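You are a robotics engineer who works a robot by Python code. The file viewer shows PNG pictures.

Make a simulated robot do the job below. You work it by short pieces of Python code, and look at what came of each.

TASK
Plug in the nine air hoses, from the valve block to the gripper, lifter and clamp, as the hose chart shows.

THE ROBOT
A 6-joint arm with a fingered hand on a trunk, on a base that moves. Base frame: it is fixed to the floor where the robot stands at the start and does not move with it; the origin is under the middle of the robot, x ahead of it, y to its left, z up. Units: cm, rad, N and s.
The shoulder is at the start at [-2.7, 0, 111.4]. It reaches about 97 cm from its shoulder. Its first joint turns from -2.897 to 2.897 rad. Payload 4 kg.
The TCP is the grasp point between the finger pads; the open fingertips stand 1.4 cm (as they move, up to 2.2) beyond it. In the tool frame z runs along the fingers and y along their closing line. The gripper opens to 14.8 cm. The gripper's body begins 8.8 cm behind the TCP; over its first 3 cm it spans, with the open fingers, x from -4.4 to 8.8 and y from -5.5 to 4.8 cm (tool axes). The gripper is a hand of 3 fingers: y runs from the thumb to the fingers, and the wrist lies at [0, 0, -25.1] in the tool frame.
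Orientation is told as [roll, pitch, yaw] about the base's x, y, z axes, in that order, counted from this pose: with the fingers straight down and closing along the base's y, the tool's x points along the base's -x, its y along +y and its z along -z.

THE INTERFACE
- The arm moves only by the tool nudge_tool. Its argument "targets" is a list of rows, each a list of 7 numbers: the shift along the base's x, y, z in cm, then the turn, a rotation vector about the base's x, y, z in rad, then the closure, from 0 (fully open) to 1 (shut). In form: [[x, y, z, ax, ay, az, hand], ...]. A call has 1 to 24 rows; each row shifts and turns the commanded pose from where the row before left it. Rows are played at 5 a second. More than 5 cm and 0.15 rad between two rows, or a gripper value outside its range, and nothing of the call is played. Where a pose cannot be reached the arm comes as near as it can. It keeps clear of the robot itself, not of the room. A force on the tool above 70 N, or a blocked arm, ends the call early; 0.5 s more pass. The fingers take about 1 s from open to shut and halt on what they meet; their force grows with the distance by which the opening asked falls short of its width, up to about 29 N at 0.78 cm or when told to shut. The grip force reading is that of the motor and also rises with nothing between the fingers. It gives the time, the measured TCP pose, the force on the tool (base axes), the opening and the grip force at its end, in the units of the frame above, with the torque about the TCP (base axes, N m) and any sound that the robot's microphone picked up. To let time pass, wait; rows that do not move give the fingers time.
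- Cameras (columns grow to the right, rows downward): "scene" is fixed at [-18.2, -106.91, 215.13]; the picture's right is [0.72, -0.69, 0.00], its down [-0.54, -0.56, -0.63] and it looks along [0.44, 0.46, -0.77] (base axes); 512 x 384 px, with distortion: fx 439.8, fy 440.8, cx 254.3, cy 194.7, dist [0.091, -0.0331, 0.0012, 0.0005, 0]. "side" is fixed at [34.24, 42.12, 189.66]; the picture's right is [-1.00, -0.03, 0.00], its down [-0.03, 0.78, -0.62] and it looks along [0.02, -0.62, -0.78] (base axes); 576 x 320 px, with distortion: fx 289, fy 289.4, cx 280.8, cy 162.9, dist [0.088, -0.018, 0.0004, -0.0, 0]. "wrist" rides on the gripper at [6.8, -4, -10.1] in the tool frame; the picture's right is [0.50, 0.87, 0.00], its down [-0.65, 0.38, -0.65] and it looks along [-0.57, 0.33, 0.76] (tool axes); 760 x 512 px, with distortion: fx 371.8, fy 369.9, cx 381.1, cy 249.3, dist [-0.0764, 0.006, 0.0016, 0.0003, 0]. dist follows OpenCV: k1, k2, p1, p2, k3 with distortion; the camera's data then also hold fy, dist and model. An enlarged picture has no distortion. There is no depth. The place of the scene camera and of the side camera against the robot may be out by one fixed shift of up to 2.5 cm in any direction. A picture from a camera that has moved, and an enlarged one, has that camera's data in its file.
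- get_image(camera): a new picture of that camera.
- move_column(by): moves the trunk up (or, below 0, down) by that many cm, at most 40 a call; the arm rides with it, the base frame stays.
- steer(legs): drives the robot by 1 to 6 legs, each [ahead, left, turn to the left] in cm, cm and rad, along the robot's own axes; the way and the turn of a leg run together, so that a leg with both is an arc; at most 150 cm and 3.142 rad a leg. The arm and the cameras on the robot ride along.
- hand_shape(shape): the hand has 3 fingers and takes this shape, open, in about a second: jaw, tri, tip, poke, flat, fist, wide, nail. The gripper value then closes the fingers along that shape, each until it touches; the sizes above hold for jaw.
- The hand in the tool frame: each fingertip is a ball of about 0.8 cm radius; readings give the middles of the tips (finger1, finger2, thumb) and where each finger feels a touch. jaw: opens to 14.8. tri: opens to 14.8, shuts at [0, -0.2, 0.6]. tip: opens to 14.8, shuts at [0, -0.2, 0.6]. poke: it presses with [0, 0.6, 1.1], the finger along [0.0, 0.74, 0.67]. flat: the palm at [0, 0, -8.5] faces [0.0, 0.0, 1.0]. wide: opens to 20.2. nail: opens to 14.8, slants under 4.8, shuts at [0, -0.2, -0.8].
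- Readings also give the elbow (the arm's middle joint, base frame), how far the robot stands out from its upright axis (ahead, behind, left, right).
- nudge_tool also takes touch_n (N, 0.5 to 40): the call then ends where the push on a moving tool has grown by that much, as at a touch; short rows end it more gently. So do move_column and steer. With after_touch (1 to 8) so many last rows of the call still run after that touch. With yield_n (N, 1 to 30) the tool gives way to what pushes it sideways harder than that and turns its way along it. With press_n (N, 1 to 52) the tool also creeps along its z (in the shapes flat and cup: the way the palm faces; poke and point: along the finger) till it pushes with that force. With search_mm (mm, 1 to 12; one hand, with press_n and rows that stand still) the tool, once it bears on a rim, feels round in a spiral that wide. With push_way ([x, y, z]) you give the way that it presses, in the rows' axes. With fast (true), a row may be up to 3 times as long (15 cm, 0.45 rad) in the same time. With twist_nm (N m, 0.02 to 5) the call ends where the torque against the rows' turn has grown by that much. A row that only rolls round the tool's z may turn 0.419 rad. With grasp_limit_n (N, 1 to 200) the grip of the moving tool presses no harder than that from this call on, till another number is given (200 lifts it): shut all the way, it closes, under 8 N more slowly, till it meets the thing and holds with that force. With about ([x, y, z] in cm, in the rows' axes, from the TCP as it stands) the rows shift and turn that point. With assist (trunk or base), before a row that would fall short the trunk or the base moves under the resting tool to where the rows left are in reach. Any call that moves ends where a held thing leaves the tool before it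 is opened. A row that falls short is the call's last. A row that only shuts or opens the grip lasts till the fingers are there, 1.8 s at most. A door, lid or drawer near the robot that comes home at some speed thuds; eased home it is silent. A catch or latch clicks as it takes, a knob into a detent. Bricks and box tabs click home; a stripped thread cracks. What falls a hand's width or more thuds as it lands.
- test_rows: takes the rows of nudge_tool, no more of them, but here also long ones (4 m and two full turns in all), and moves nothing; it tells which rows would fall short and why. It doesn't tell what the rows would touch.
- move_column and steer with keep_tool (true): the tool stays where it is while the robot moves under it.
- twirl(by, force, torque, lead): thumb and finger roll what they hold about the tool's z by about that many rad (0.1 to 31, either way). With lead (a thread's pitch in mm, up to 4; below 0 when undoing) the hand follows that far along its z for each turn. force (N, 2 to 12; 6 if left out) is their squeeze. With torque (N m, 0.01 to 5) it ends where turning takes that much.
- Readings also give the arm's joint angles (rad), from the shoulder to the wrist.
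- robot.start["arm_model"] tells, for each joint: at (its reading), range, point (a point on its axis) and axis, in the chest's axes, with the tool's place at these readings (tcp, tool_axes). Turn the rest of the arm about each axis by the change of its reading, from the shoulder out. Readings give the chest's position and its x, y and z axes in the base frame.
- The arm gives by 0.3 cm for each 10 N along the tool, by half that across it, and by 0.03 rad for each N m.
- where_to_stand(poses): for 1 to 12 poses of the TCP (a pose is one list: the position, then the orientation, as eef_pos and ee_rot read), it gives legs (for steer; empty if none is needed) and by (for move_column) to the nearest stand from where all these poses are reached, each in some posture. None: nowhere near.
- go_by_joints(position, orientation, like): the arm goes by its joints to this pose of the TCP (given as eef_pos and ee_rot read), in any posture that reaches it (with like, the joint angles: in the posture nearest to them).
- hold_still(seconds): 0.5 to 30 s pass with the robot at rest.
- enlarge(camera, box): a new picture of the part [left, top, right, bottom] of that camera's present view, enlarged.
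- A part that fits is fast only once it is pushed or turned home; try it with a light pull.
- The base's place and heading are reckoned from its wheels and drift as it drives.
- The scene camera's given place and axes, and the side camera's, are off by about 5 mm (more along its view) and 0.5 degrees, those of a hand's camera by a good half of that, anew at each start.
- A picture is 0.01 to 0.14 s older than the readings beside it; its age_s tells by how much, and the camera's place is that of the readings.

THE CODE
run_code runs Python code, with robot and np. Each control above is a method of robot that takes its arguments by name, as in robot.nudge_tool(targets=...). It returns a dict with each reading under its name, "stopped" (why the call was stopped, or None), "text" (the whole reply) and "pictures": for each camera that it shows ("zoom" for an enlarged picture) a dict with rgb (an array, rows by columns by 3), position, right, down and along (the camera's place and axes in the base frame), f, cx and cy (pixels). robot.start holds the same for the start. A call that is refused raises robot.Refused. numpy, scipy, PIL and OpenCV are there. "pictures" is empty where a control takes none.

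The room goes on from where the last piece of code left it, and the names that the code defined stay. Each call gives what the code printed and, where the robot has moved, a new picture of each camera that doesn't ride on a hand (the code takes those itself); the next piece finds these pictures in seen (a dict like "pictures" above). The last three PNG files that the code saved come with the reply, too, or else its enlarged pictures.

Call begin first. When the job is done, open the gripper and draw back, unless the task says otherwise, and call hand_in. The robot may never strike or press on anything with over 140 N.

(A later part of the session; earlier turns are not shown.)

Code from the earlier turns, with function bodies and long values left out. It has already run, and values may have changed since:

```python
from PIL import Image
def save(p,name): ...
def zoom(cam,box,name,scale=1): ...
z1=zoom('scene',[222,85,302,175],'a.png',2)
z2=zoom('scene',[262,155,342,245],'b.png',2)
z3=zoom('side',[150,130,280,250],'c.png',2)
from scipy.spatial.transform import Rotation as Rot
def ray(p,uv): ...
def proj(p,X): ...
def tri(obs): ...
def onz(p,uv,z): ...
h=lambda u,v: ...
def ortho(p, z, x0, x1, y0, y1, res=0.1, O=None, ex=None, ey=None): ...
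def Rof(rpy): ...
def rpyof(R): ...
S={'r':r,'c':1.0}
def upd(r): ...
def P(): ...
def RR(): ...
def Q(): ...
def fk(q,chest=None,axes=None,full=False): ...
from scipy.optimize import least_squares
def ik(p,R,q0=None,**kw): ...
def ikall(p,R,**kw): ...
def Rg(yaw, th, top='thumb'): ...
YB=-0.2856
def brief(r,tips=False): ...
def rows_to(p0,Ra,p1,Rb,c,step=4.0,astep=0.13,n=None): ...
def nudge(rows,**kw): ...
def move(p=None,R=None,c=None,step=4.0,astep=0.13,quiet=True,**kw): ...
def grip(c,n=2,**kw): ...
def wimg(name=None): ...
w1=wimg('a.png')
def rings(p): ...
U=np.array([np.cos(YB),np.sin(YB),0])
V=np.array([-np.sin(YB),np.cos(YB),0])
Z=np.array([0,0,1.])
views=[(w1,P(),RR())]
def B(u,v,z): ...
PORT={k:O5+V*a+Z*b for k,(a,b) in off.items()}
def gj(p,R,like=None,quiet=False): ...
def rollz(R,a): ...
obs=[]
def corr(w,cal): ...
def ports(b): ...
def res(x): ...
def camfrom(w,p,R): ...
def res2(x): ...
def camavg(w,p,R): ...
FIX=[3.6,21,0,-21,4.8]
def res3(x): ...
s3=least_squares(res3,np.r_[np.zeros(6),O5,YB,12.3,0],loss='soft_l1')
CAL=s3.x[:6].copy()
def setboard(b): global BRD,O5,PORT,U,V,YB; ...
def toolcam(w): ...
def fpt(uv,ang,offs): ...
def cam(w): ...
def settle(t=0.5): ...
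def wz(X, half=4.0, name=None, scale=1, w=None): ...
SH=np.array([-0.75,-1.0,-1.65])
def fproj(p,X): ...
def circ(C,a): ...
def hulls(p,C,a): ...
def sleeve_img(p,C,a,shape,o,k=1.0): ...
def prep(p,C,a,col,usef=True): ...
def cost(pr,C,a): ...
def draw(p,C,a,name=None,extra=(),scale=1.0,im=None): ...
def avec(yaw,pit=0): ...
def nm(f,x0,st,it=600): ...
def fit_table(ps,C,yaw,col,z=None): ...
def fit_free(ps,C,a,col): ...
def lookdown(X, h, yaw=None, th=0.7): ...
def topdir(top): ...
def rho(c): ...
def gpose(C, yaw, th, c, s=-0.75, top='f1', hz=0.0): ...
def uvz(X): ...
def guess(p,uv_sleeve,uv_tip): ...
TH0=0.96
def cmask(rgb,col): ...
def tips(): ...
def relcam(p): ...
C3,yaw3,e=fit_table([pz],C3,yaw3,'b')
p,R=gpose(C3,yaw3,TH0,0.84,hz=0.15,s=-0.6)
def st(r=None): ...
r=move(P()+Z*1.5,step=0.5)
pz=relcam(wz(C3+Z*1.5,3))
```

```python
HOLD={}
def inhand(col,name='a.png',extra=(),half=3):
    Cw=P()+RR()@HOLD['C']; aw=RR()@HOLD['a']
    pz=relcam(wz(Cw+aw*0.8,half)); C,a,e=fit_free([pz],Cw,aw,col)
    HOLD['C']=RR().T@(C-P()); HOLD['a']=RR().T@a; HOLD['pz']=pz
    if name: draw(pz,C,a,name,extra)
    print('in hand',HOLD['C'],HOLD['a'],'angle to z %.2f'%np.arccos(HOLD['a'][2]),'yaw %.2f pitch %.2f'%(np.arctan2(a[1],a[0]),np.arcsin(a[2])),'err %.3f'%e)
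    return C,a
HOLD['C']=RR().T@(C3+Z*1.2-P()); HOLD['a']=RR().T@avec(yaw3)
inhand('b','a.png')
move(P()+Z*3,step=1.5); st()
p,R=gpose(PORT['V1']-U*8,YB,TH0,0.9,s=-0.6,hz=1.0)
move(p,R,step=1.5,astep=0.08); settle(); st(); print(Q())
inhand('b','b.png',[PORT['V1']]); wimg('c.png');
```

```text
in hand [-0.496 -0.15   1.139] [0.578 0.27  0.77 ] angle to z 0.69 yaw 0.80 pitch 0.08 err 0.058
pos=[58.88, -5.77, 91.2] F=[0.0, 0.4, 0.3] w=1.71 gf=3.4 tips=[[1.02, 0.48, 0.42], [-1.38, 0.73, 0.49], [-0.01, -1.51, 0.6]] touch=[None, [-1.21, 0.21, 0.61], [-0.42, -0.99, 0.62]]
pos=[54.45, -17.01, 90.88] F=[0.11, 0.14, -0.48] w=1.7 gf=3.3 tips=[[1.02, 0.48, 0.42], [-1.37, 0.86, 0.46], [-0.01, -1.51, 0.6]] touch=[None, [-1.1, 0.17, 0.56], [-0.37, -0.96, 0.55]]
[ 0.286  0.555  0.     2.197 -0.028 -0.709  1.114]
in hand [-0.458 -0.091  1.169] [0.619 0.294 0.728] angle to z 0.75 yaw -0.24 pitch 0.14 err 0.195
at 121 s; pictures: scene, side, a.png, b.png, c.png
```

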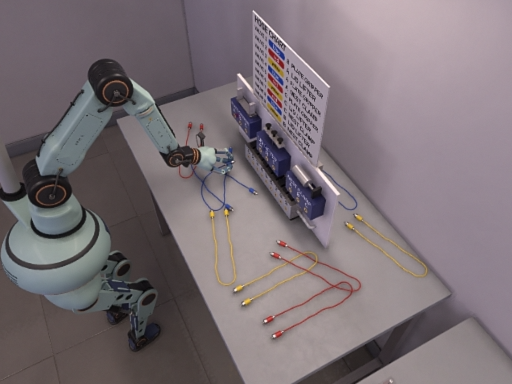

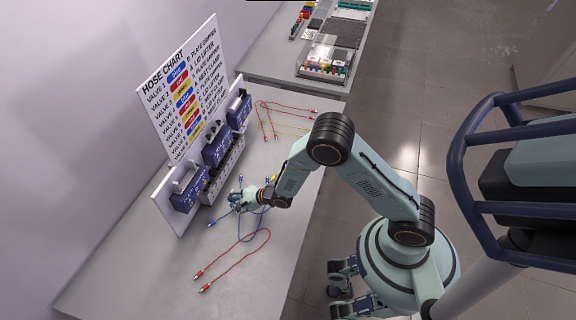

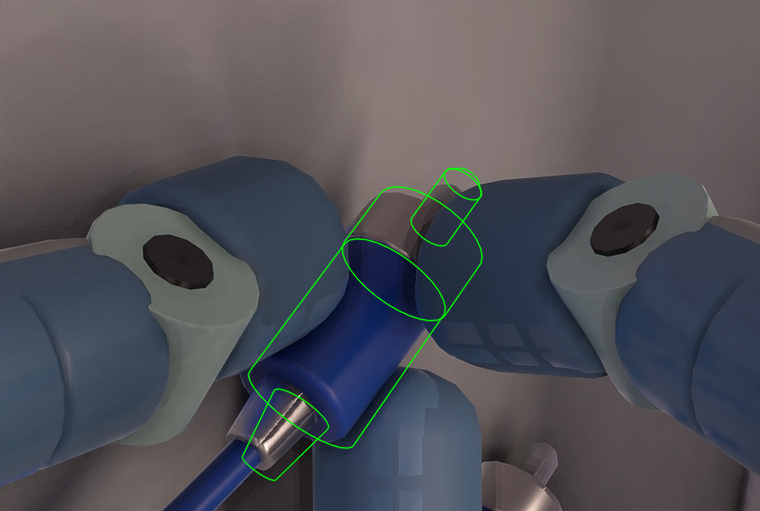

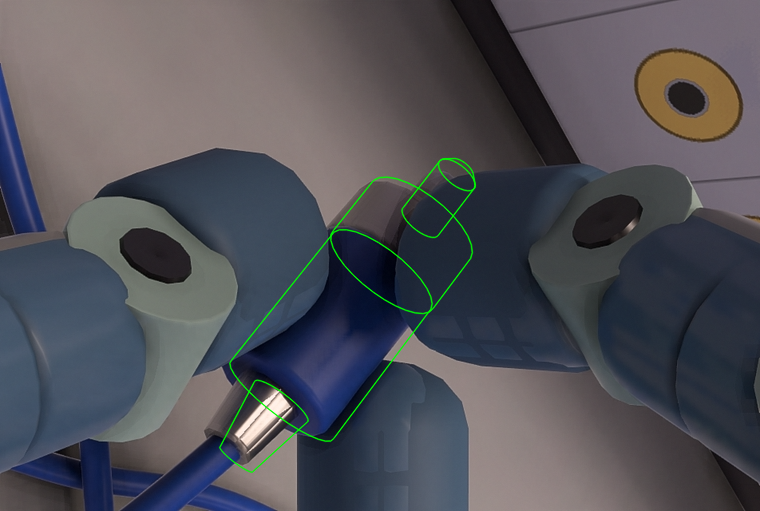

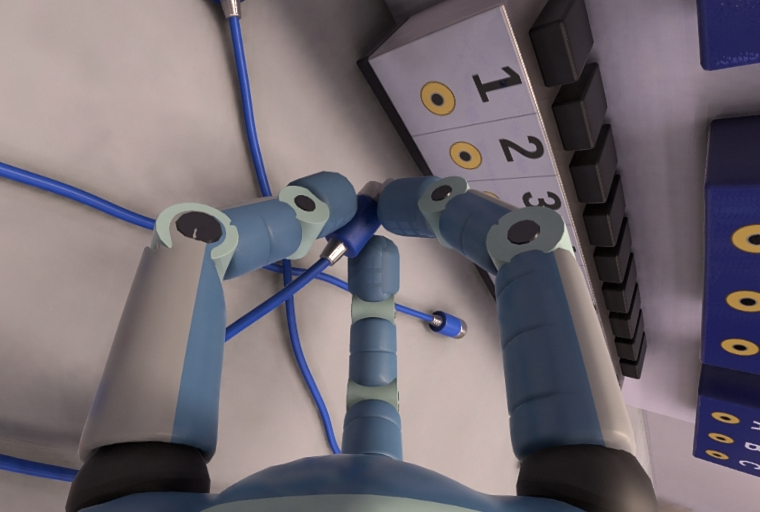

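```python
FC={'scene':np.zeros(6),'side':np.zeros(6)}
def fcam(p,name):
    o=dict(p); M=np.array([p['right'],p['down'],p['along']],float).T; c=FC[name]
    o['position']=np.array(p['position'])+SH+c[:3]; o['right'],o['down'],o['along']=(M@Rot.from_rotvec(c[3:]).as_matrix()).T; return o
ob={'scene':[(z1,'GA',(277,258)),(z1,'GB',(324,322)),(z1,'GC',(374,387)),(z1,'LA',(497,552)),(z1,'LB',(552,626)),(z1,'LC',(610,702)),(z1,'V1',(397,610)),(z1,'V2',(433,662)),(z1,'V3',(470,716)),(z2,'V4',(167,170)),(z2,'V5',(206,226)),(z2,'V6',(247,281)),(z2,'V7',(288,339)),(z2,'V8',(330,397)),(z2,'V9',(373,457)),(z2,'NA',(412,296)),(z2,'NB',(476,382)),(z2,'NC',(543,471))],
 'side':[(z3,k,uv) for k,uv in [('GA',(448,394)),('GB',(484,336)),('GC',(518,279)),('LA',(593,156)),('LB',(622,109)),('LC',(650,64)),('V1',(564,354)),('V2',(585,316)),('V3',(606,280)),('V4',(626,245)),('V5',(646,210)),('V6',(664,177)),('V7',(682,145)),('V8',(700,114)),('V9',(717,83))]]}
for nmc in FC:
    def rs(x):
        FC[nmc]=x; return np.r_[np.concatenate([fproj(fcam(p,nmc),PORT[k][None])[0]-h(*uv) for p,k,uv in ob[nmc]]),x[:3]/1.0,x[3:]/0.01]
    s=least_squares(rs,np.zeros(6)); FC[nmc]=s.x; print(nmc,s.x,np.sqrt(np.mean(s.fun[:-6]**2)))
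def fz(name,X,half=4.0):
    base=fcam(robot.start['pictures'][name],name); uv=fproj(base,np.array([X],float))[0]; d=(X-base['position'])@base['along']
    H,W=base['rgb'].shape[:2]; hh=half*base['f']/d; hw=hh*W/H
    p=robot.enlarge(camera=name,box=[int(uv[0]-hw),int(uv[1]-hh),int(uv[0]+hw)+1,int(uv[1]+hh)+1])['pictures']['zoom']
    return fcam(p,name)
C=P()+RR()@HOLD['C']; a=RR()@HOLD['a']
f1=fz('scene',C,5); f2=fz('side',C,5); print(f1['f'],f2['f'])
draw(f1,C,a,'a.png',[PORT['V1']],1.5); draw(f2,C,a,'b.png',[PORT['V1']],1.5)
m,f=cmask(HOLD['pz']['rgb'],'b'); Image.fromarray((m*255+f*100).astype(np.uint8)).save('c.png')
```

```text
scene [ 0.411 -0.006  0.466 -0.004 -0.004  0.015] 0.3039260785042343
side [ 0.563  0.577  0.671  0.002  0.004 -0.002] 0.23353872912781792
6272.8 3428.4
at 121 s; pictures: a.png, b.png, c.png
```

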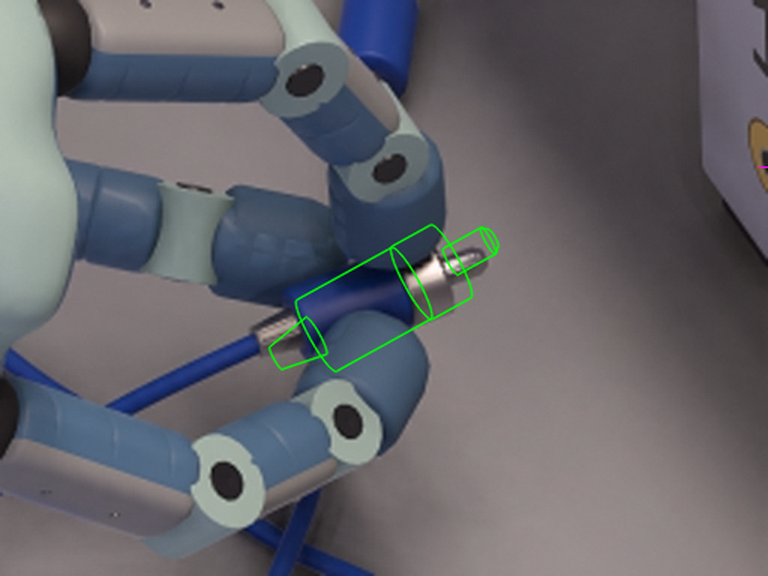

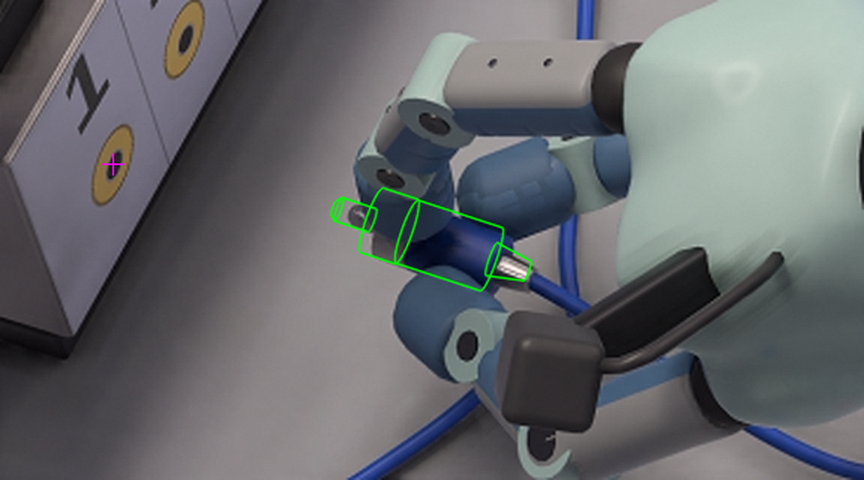

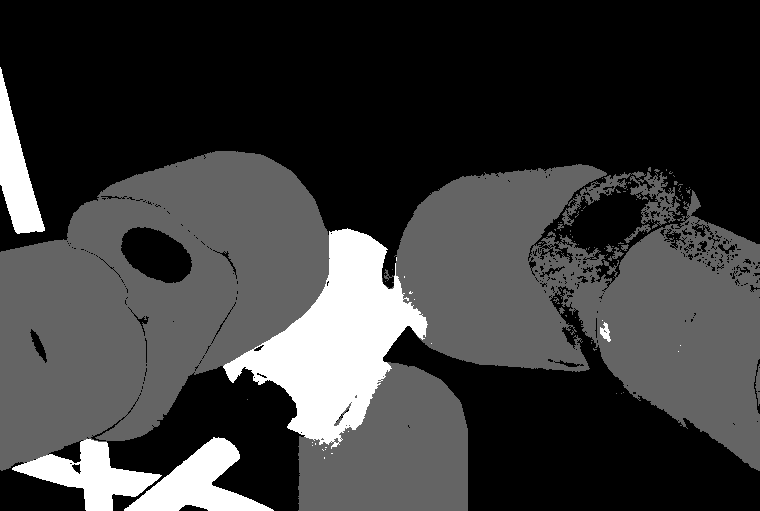

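```python
hs=lambda u,v,s=1.5:((u+.5)/s-.5,(v+.5)/s-.5)
T,e1=tri([(f1,hs(487,256)),(f2,hs(349,213))]); E,e2=tri([(f1,hs(257,343)),(f2,hs(531,275))]); E2,e3=tri([(f1,hs(257,343)),(f2,hs(531,275)),(HOLD['pz'],(228,447))])
print(T,e1,E,e2,E2,e3,np.linalg.norm(T-E))
a=(T-E)/np.linalg.norm(T-E); C=T-a*2.31
print('yaw',np.arctan2(a[1],a[0]),YB,'pitch',np.arcsin(a[2]),RR().T@(C-P()),RR().T@a, uvz(T),uvz(PORT['V1']))
draw(f1,C,a,'a.png',[PORT['V1']],1.0); draw(f2,C,a,'b.png',[PORT['V1']],1.0); draw(HOLD['pz'],C,a,'c.png',[PORT['V1']])
print([ (np.array(t)-C)@a for t in tips()], [np.linalg.norm(np.cross(np.array(t)-C,a)) for t in tips()])
```

```text
[ 57.05  -17.948  89.889] [0.04, 0.04] [ 52.765 -16.531  89.807] [0.0, 0.0] [ 52.839 -16.505  89.768] [0.05, 0.08, 0.11] 4.513260206084909
yaw -0.31949568888557534 -0.2930953711232686 pitch 0.018117755080717775 [-0.558 -0.211  0.961] [0.496 0.316 0.809] [-5.862 14.203 89.889] [ 0.    14.4   89.181]
[np.float64(0.5628041700576941), np.float64(-0.4695363246569531), np.float64(-0.430758784073255)] [np.float64(1.7151812797414399), np.float64(1.3552064306086533), np.float64(1.390191485058381)]
at 121 s; pictures: a.png, b.png, c.png
```

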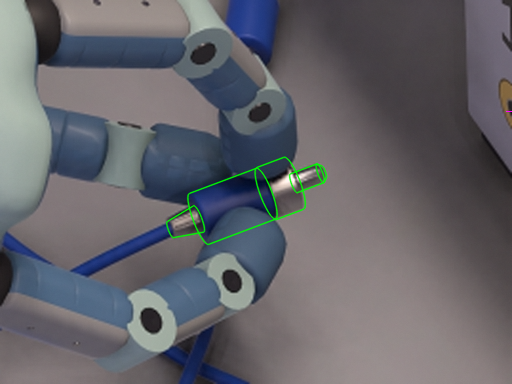

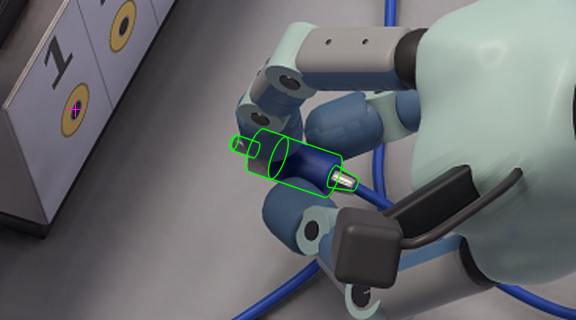

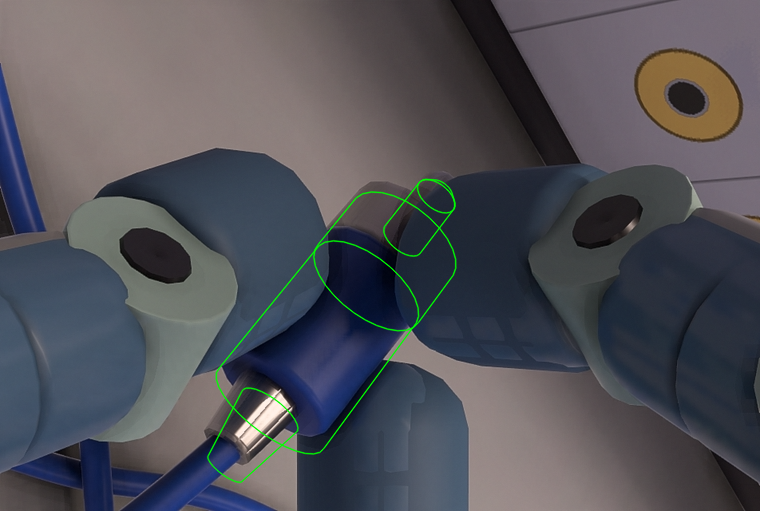

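```python
HOLD['C']=RR().T@(C-P()); HOLD['a']=RR().T@a
def held(): return P()+RR()@HOLD['C'],RR()@HOLD['a']
def aim(k,gap,align=True,step=1.0):
    C,a=held(); R=RR()
    if align:
        ax=np.cross(a,U); s=np.linalg.norm(ax)
        if s>1e-4: R=Rot.from_rotvec(ax/s*np.arcsin(s)).as_matrix()@R
    tgt=PORT[k]-U*gap; p=tgt-R@(HOLD['C']+HOLD['a']*2.31)
    return move(p,R,step=step,astep=0.06)
def look3(X,half=3.5,overlay=True,extra=(),names=('a.png','b.png','c.png'),scale=1.5):
    f1=fz('scene',X,half); f2=fz('side',X,half); pz=relcam(wz(X,2.6))
    C,a=held()
    for p,n,s in zip((f1,f2,pz),names,(scale,scale,1)):
        if overlay: draw(p,C,a,n,extra,s)
        else: Image.fromarray(np.asarray(p['rgb']).astype(np.uint8)).resize((int(p['rgb'].shape[1]*s),int(p['rgb'].shape[0]*s)),Image.LANCZOS).save(n)
    return f1,f2,pz
aim('V1',2.0); aim('V1',0.4,False,0.5); settle(); st()
f1,f2,pz=look3(PORT['V1']-U*1.5,extra=[PORT['V1']])
```

```text
pos=[59.89, -18.38, 90.17] F=[-0.07, 0.02, -0.11] w=1.7 gf=3.8 tips=[[1.02, 0.48, 0.42], [-1.37, 0.86, 0.46], [-0.01, -1.51, 0.6]] touch=[None, [-1.2, 0.17, 0.57], [-0.39, -0.99, 0.6]]
at 124 s; pictures: scene, side, a.png, b.png, c.png
```

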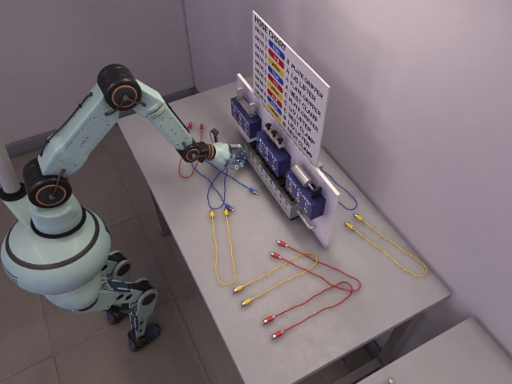

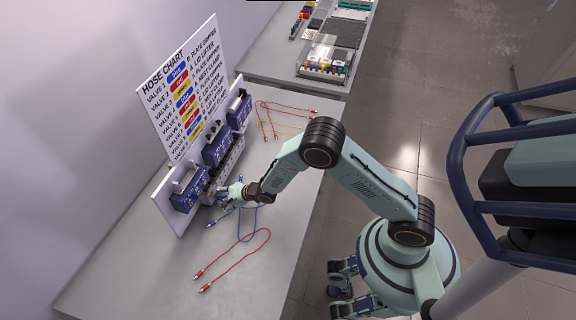

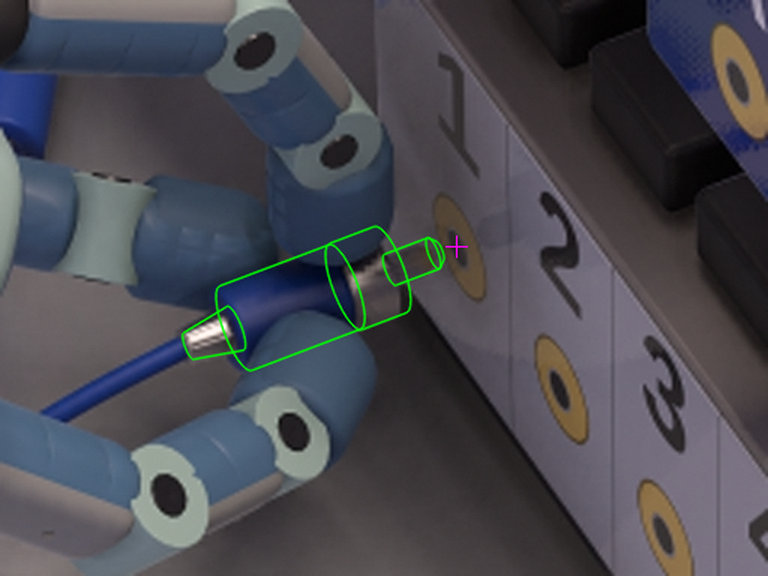

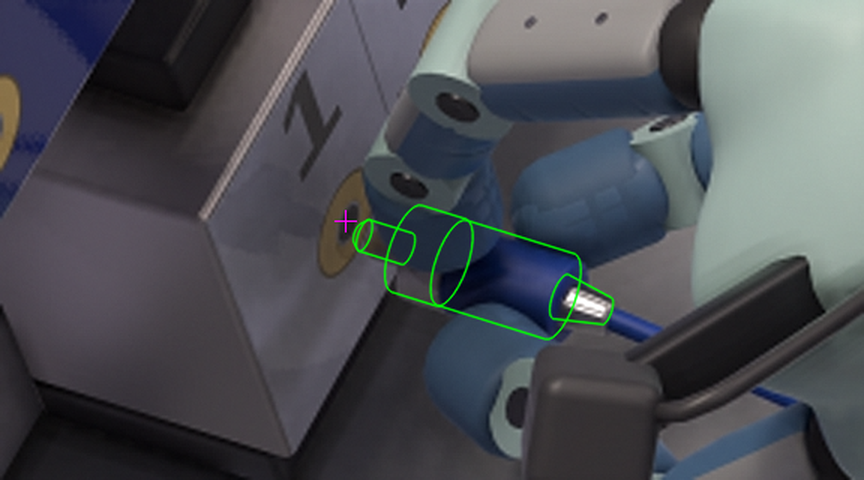

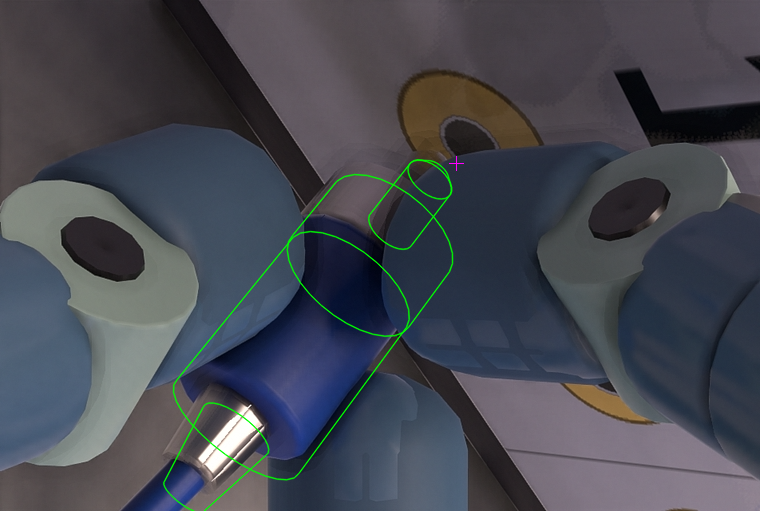

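```python
p0=P().copy()
for i in range(9):
    r=nudge([list(U*0.15)+[0,0,0,1.0]]+[[0,0,0,0,0,0,1.0]]*2)
    F=np.array(r.get('mean force',r['force'])); print(i,'du %.2f'%((P()-p0)@U),'F uvz',np.array([F@U,F@V,F[2]]),r['finger_force'],r['gripper_width'],r.get('touch'),r['stopped'],r.get('sound'))
    if abs(F@U)>5 or r['stopped']: break
print(r['text'])
f1,f2,pz=look3(PORT['V1']-U*1.5,extra=[PORT['V1']])
```

```text
0 du 0.05 F uvz [ 0.108  0.471 -0.38 ] 3.9 1.7 [None, [-1.16, 0.25, 0.58], [-0.37, -1.05, 0.72]] None None
1 du 0.19 F uvz [-0.371 -0.154 -0.51 ] 3.8 1.7 [None, [-1.17, 0.26, 0.58], [-0.34, -0.99, 0.64]] None None
2 du 0.44 F uvz [-0.268  0.264 -0.09 ] 3.9 1.7 [None, [-1.11, 0.2, 0.56], [-0.41, -1.04, 0.54]] None None
3 du 0.41 F uvz [-1.276 -0.824 -0.13 ] 3.8 1.7 [None, [-1.16, 0.23, 0.69], [-0.35, -0.93, 0.57]] None None
4 du 0.54 F uvz [-2.456 -0.271 -0.15 ] 7.4 1.63 [None, [-1.1, 0.31, 0.52], [-0.31, -1.02, 0.52]] None None
5 du 0.66 F uvz [-4.168  0.278  0.83 ] 7.8 1.58 [[0.17, 0.14, 0.89], [-1.12, 0.16, 0.52], [-0.28, -0.97, 0.5]] None None
6 du 0.72 F uvz [-4.685 -0.119  0.62 ] 8.2 1.58 [[0.11, 0.1, 0.9], [-1.12, 0.3, 0.61], [-0.33, -1.0, 0.5]] None None
7 du 0.69 F uvz [-5.066 -0.035 -0.16 ] 8.1 1.6 [[0.01, -0.1, 0.7], [-1.06, 0.26, 0.56], [-0.32, -1.02, 0.44]] None None
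t: 129.7
eef_pos: [60.51, -18.72, 90.38]
ee_rot: [0.595, 0.777, -2.642]
force: [-4.5, 2.5, 0.6]
mean force: [-4.86, 1.43, -0.16]
moment: [0.0, 0.05, 0.01]
gripper_width: 1.6
finger_force: 8.1
shape: tip
fingertips: [[0.3, 0.35, 0.15], [-1.29, 0.71, 0.51], [-0.03, -1.47, 0.52]]
touch: [[0.01, -0.1, 0.7], [-1.06, 0.26, 0.56], [-0.32, -1.02, 0.44]]
joint angles: [0.293, 0.639, 0.0, 1.965, -0.082, -0.541, 1.145]
elbow: [25.35, -7.13, 135.62]
joints allow a turn about the tool's z of: [1.745, -4.014]
trunk travel left (down, up): [-26.4, 5.2]
robot x, y, heading: [-0.39, -0.15, 0.002]
stands out: [62.5, 28.5, 36.0, 26.0]
chest position: [-5.74, -0.03, 111.75]
chest axes: [[0.9898, 0.0, -0.1422], [0.0, 1.0, -0.0002], [0.1422, 0.0002, 0.9898]]
at 130 s; pictures: scene, side, a.png, b.png, c.png
```

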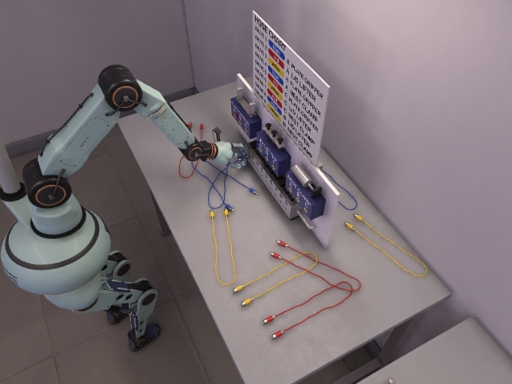

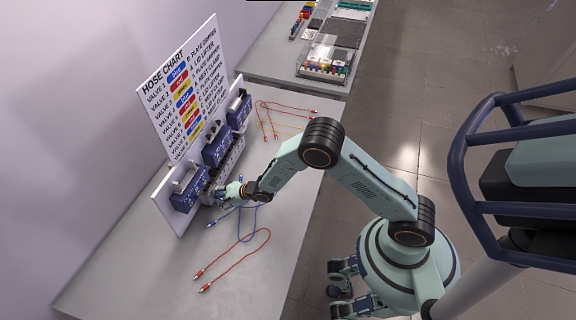

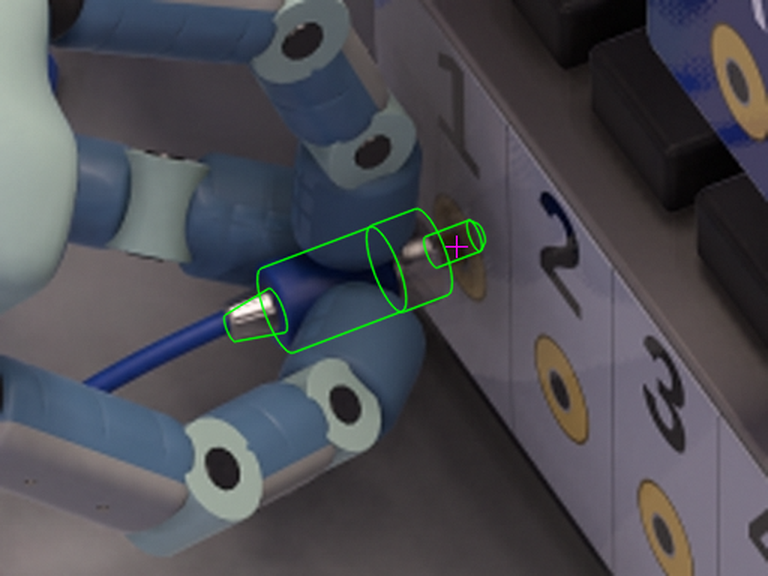

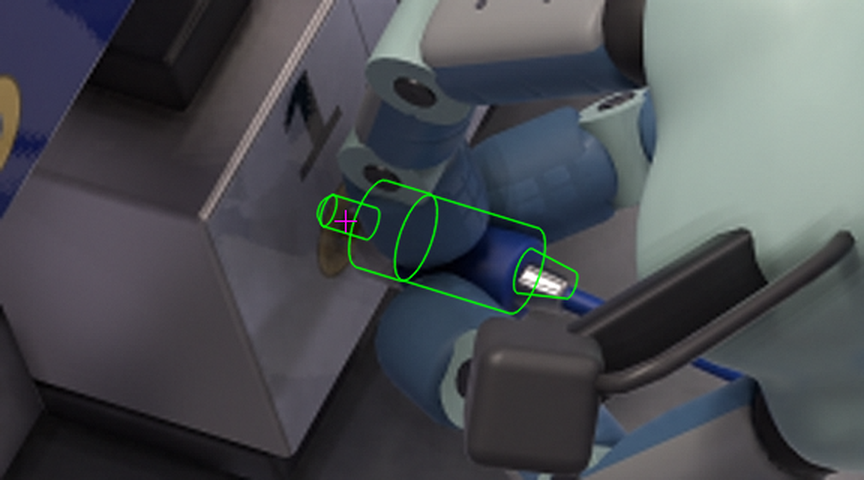

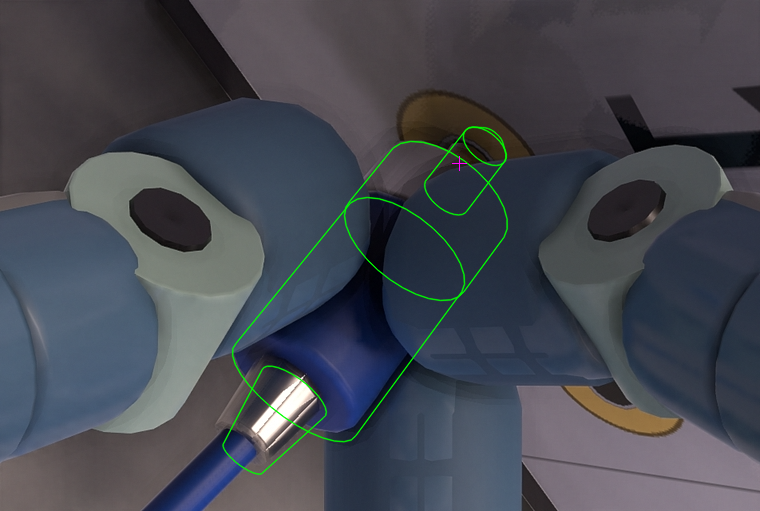

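```python
E,e=tri([(f1,hs(224,319)),(f2,hs(567,291))]); print(uvz(E)-uvz(PORT['V1']),e)
for p,n in ((f1,'a.png'),(f2,'b.png')):
    im=np.asarray(p['rgb']).astype(np.uint8); uv=fproj(p,(PORT['V1']-U*1.5)[None])[0].astype(int)
    c=im[max(uv[1]-90,0):uv[1]+90,max(uv[0]-130,0):uv[0]+130].astype(float); c=(255*(c/255)**0.6).astype(np.uint8)
    Image.fromarray(c).resize((780,540),Image.BICUBIC).save(n)
c=np.asarray(pz['rgb']).astype(float)[50:250,300:560]; Image.fromarray((255*(c/255)**0.55).astype(np.uint8)).resize((780,600),Image.BICUBIC).save('c.png')
```

```text
[-4.169  0.154  0.223] [0.01, 0.01]
at 130 s; pictures: a.png, b.png, c.png
```

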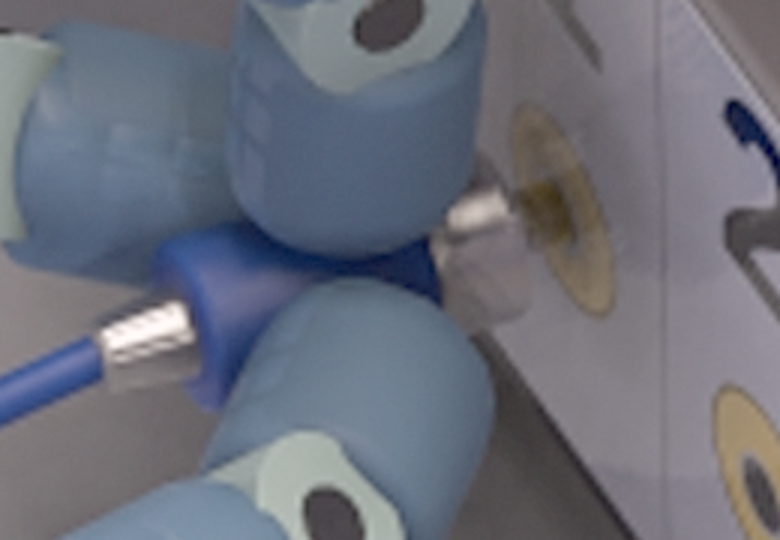

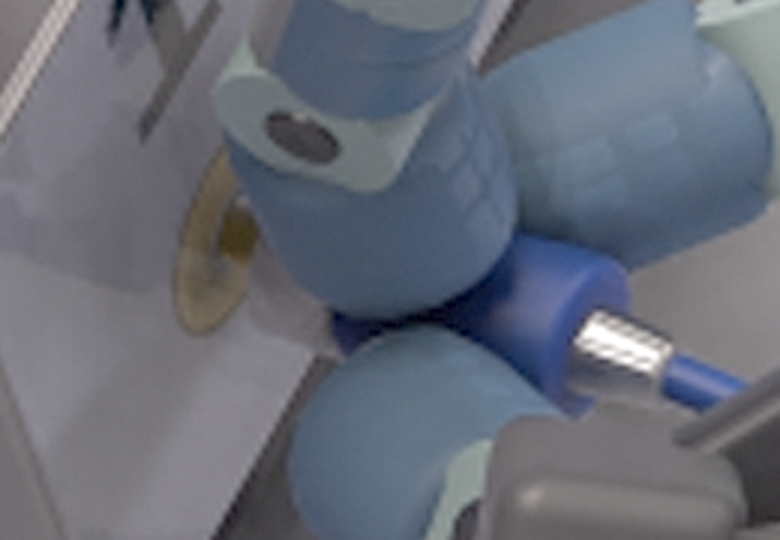

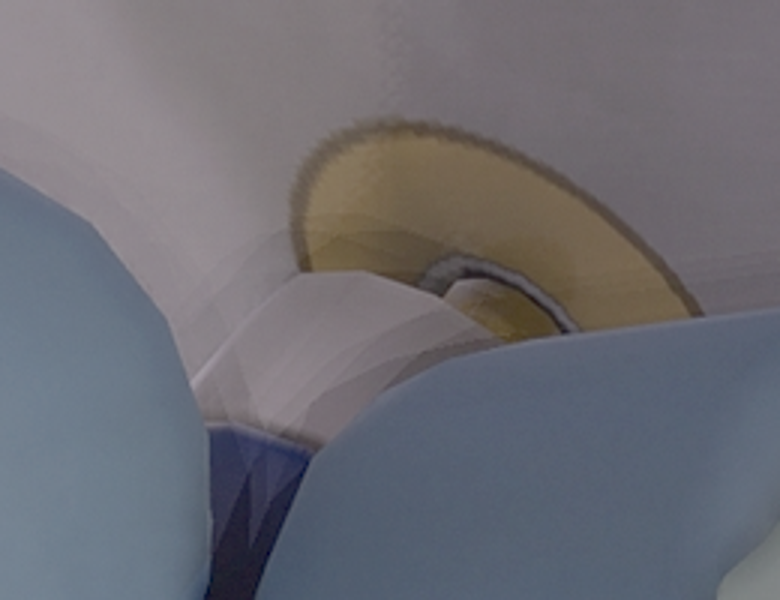

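```python
def uF(r):
    F=np.array(r.get('mean force',r['force'])); return np.array([F@U,F@V,F[2]])
def log(r,p0): print('d',uvz(P())-uvz(p0),'F',uF(r),'gf',r['finger_force'],'w',r['gripper_width'],'touch',[t is not None for t in r.get('touch',[])],r['stopped'],{k:v for k,v in r.items() if 'sound' in k or 'heard' in k})
r=nudge([list(-Z*0.15-V*0.1)+[0,0,0,1.0]]+[[0,0,0,0,0,0,1.0]]*2,grasp_limit_n=15); log(r,p0)
for i in range(10):
    r=nudge([list(U*0.15)+[0,0,0,1.0]]+[[0,0,0,0,0,0,1.0]]*2); log(r,p0)
    if abs(uF(r)[0])>14 or r['stopped'] or 'click' in r['text']: break
print(r['text'])
f1,f2,pz=look3(PORT['V1']-U*1.5,overlay=False)
```

```text
d [ 0.749 -0.129  0.06 ] F [-5.584  0.54   2.23 ] gf 14.8 w 1.54 touch [True, True, True] None {}
d [ 0.948 -0.132  0.14 ] F [-7.031  0.594  2.21 ] gf 14.8 w 1.53 touch [True, True, True] None {}
d [ 1.034 -0.242  0.04 ] F [-8.872  0.289  2.28 ] gf 15.1 w 1.53 touch [True, True, True] None {}
d [ 1.047 -0.217  0.12 ] F [-11.335   0.214   3.27 ] gf 14.8 w 1.53 touch [True, True, True] None {}
d [ 1.089 -0.183  0.14 ] F [-12.859  -0.413   3.83 ] gf 15.0 w 1.53 touch [True, True, True] None {}
d [ 1.427 -0.196  0.15 ] F [-9.15  0.31  4.16] gf 14.8 w 1.59 touch [True, True, True] None {'heard': 'snap'}
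d [ 1.429 -0.269  0.15 ] F [-9.626 -0.294  4.34 ] gf 14.8 w 1.57 touch [True, True, True] None {}
d [ 1.456 -0.292  0.16 ] F [-11.392   0.124   5.11 ] gf 15.2 w 1.57 touch [True, True, True] None {}
d [ 1.608 -0.204  0.03 ] F [-14.56   -0.279   4.34 ] gf 14.7 w 1.65 touch [True, True, True] None {}
t: 138.2
eef_pos: [61.37, -19.04, 90.2]
ee_rot: [0.593, 0.776, -2.643]
force: [-14.2, 4.1, 4.2]
mean force: [-14.02, 3.94, 4.34]
moment: [0.01, 0.11, -0.04]
gripper_width: 1.65
finger_force: 14.7
shape: tip
fingertips: [[0.38, 0.28, 0.1], [-1.24, 0.74, 0.45], [0.02, -1.29, 0.38]]
touch: [[0.06, 0.15, 0.92], [-1.1, 0.26, 0.52], [-0.36, -0.98, 0.5]]
joint angles: [0.295, 0.653, 0.0, 1.932, -0.091, -0.518, 1.15]
elbow: [25.62, -7.55, 135.07]
joints allow a turn about the tool's z of: [1.745, -4.189]
trunk travel left (down, up): [-26.4, 5.2]
robot x, y, heading: [-0.39, -0.15, 0.002]
stands out: [63.2, 28.6, 36.1, 26.0]
chest position: [-5.87, -0.01, 111.76]
chest axes: [[0.99, -0.0001, -0.141], [0.0, 1.0, -0.0005], [0.141, 0.0005, 0.99]]
at 138 s; pictures: scene, side, a.png, b.png, c.png
```

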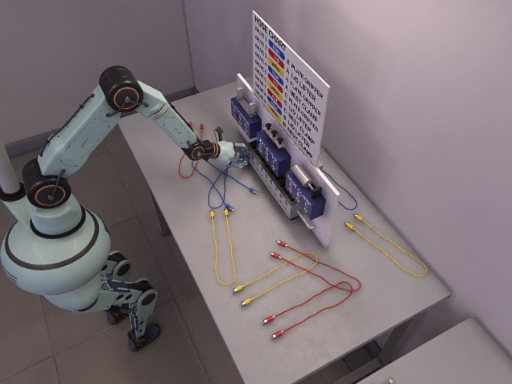

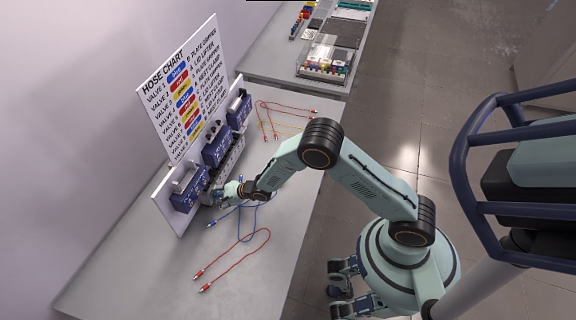

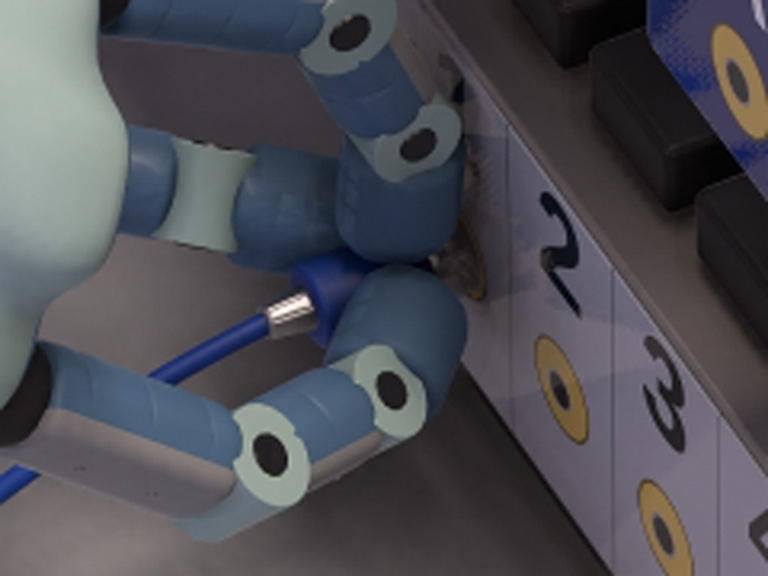

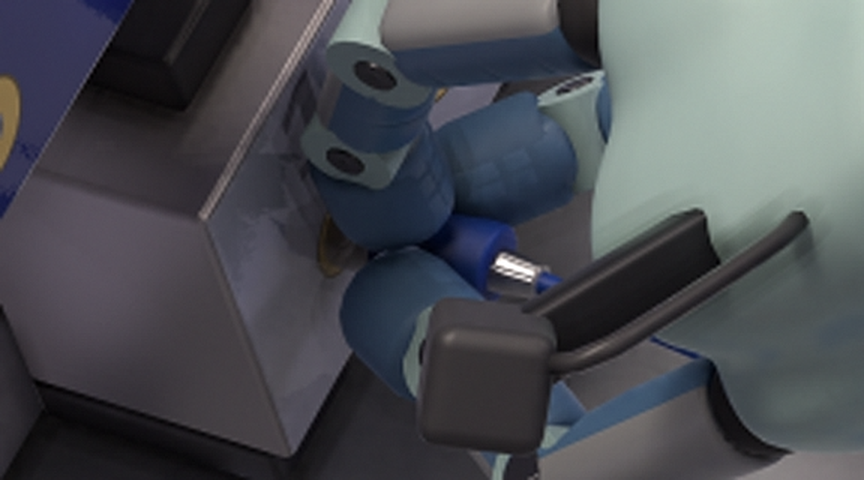

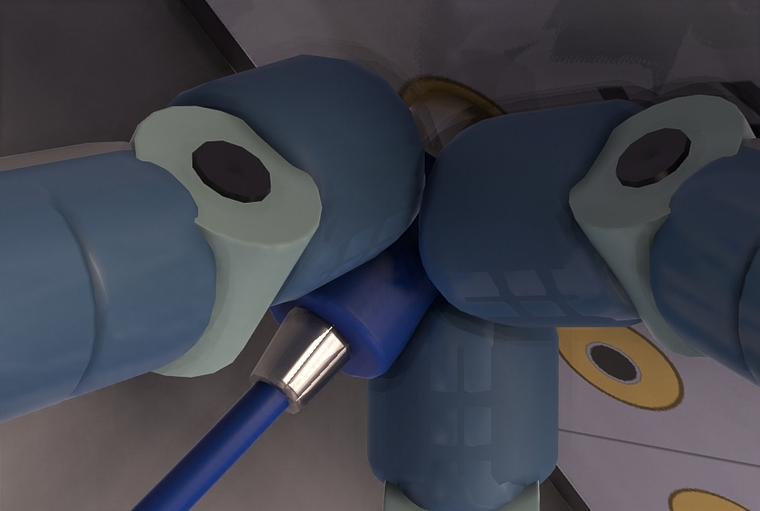

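```python
r=nudge([list(-U*0.4+Z*0.05)+[0,0,0,1.0]]*2+[[0,0,0,0,0,0,1.0]]*2); log(r,p0)
for i in range(5):
    r=nudge([list(-U*0.15)+[0,0,0,1.0]]+[[0,0,0,0,0,0,1.0]]*2); log(r,p0)
    if uF(r)[0]>3: break
r=nudge([[0,0,0,0,0,0,0.85]]*2); log(r,p0); st()
r=nudge([list(-U*0.6)+[0,0,0,0.85]]+[list(-U*0.6)+[0,0,0,0.80]]); log(r,p0)
r=nudge([list(-U*0.8+Z*0.8)+[0,0,0,0.78]]*4); log(r,p0)
r=nudge([list(-U*0.3+Z*0.8)+[0,0,0,0.6]]*2); settle()
f1,f2,pz=look3(PORT['V1']-U*1.5,overlay=False)
Cs=PORT['V1']-U*1.41
for p,n in ((f1,'a.png'),(f2,'b.png')): draw(p,Cs,U,n)
wimg('c.png');
```

```text
d [ 1.505 -0.246  0.1  ] F [-1.655 -1.335  1.02 ] gf 10.3 w 1.47 touch [True, True, True] None {}
d [ 1.454 -0.25   0.06 ] F [ 1.366 -1.238  2.45 ] gf 14.8 w 1.47 touch [True, True, True] None {}
d [ 1.221 -0.101  0.07 ] F [ 3.945 -1.651  2.72 ] gf 15.1 w 1.47 touch [True, True, True] None {}
d [ 1.252 -0.134  0.1  ] F [-0.072  0.031  0.8  ] gf 0.1 w 2.04 touch [] None {}
pos=[61.05, -18.87, 90.27] F=[-0.06, 0.05, 0.8] w=2.04 gf=0.1 tips=[[0.63, 0.39, 0.01], [-1.41, 1.04, 0.51], [0.06, -1.61, 0.6]] touch=None
d [-0.103 -0.073 -0.04 ] F [-0.91   0.248 -0.7  ] gf 0.1 w 2.92 touch [] None {}
d [-3.238 -0.173  3.22 ] F [ 0.154 -0.163 -0.2  ] gf 0.1 w 3.24 touch [] None {}
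at 147 s; pictures: scene, side, a.png, b.png, c.png
```

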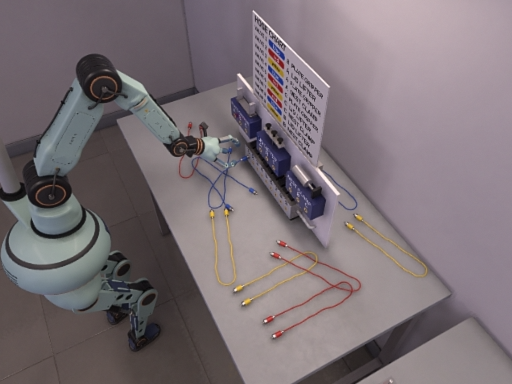

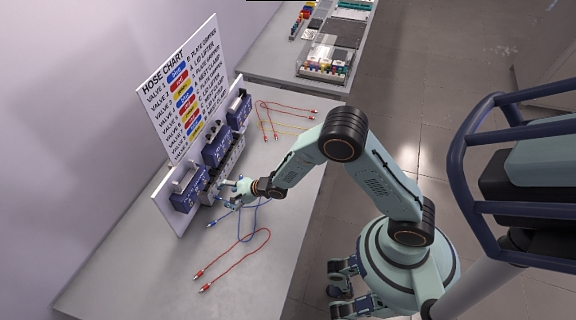

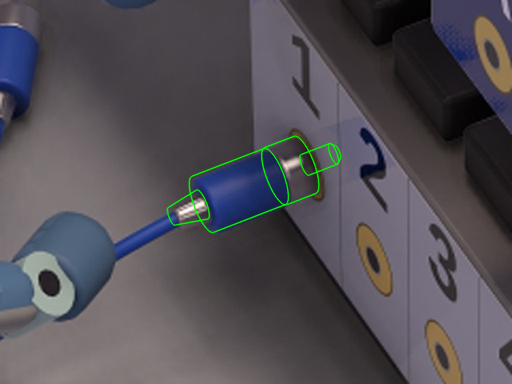

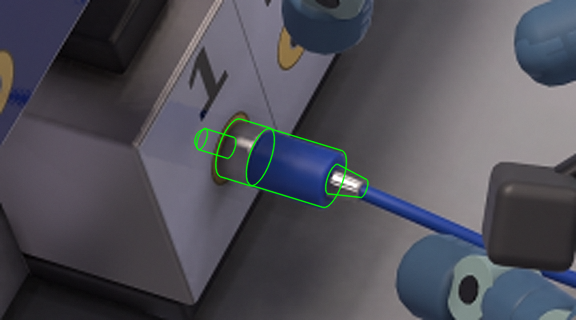

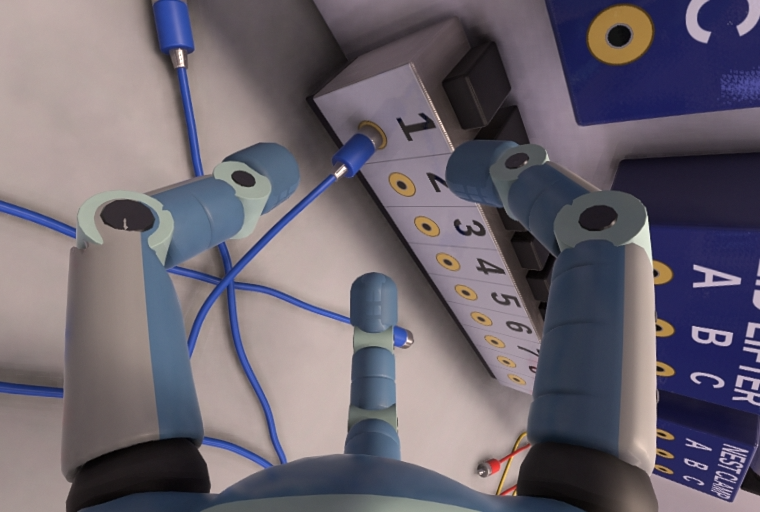

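```python
def addview():
    settle(); w=wimg(); i=len(views); views.append((w,P(),RR())); c=cam(w); n=0
    pr={k:fproj(c,X[None])[0] for k,X in PORT.items() if (X-c['position'])@c['along']>5}
    for x,y,s in rings(w):
        k=min(pr,key=lambda k:np.hypot(*(pr[k]-[x,y])))
        if np.hypot(*(pr[k]-[x,y]))<s*.35: obs.append((i,k,x,y)); n+=1
    return n
print(addview())
for (u,v,z,th,ro,c) in [(-5.5,8,93.5,.96,0,.6),(-5,3,92.5,.96,0.4,.6),(-5,-3,92.5,.96,-0.3,.6),(-5,-9,92.5,.96,0.0,.6),(-6,-9,97,.96,0.8,.6),(-6,-19,103,.96,0.0,.6),(-5,-21,103,1.0,0.6,.6),(-5,0,103,.96,0.0,.6),(-5,2,103,.96,0.7,.6),(-5,21,103,.96,0.5,.6),(-5,22,103,.96,-0.2,.6)]:
    move(B(u,v,z),rollz(Rg(YB,th,'f1'),ro),c=c,step=3); print(addview(),end=' ')
def res4(x):
    pp=ports(np.r_[x[6:10],FIX,x[10:12]]); out=[]; cs={}
    for i,k,u,v in obs:
        if i not in cs: cs[i]=corr(camavg(*views[i]),x[:6])
        c=cs[i]; d=(pp[k]-c['position'])@c['along']; n=sum(o[0]==i for o in obs)
        out+=list((fproj(c,pp[k][None])[0]-[u,v])*d/371/np.sqrt(0.03**2+0.05**2*n/3))
    return np.array(out)
s4=least_squares(res4,s3.x,loss='soft_l1'); print(); print(s3.x); print(s4.x, np.sqrt(np.mean(s4.fun**2)))
print(np.sqrt(np.diag(np.linalg.inv(s4.jac.T@s4.jac))))
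print(corr(camfrom(w1,np.zeros(3),np.eye(3)),s4.x[:6])['position'])
```

```text
6
9 7 7 6 6 4 2 9 3 3 5 
[  0.405  -0.089  -0.441  -0.009  -0.001  -0.003  58.558 -33.239  89.181  -0.293  12.324   0.128]
[  0.312  -0.014  -0.386  -0.005   0.003  -0.001  58.663 -33.319  89.137  -0.292  12.382   0.033] 0.6293518981347259
[0.037 0.052 0.055 0.001 0.001 0.001 0.055 0.03  0.045 0.001 0.029 0.029]
[  7.213  -3.862 -10.383]
at 170 s; pictures: scene, side
```

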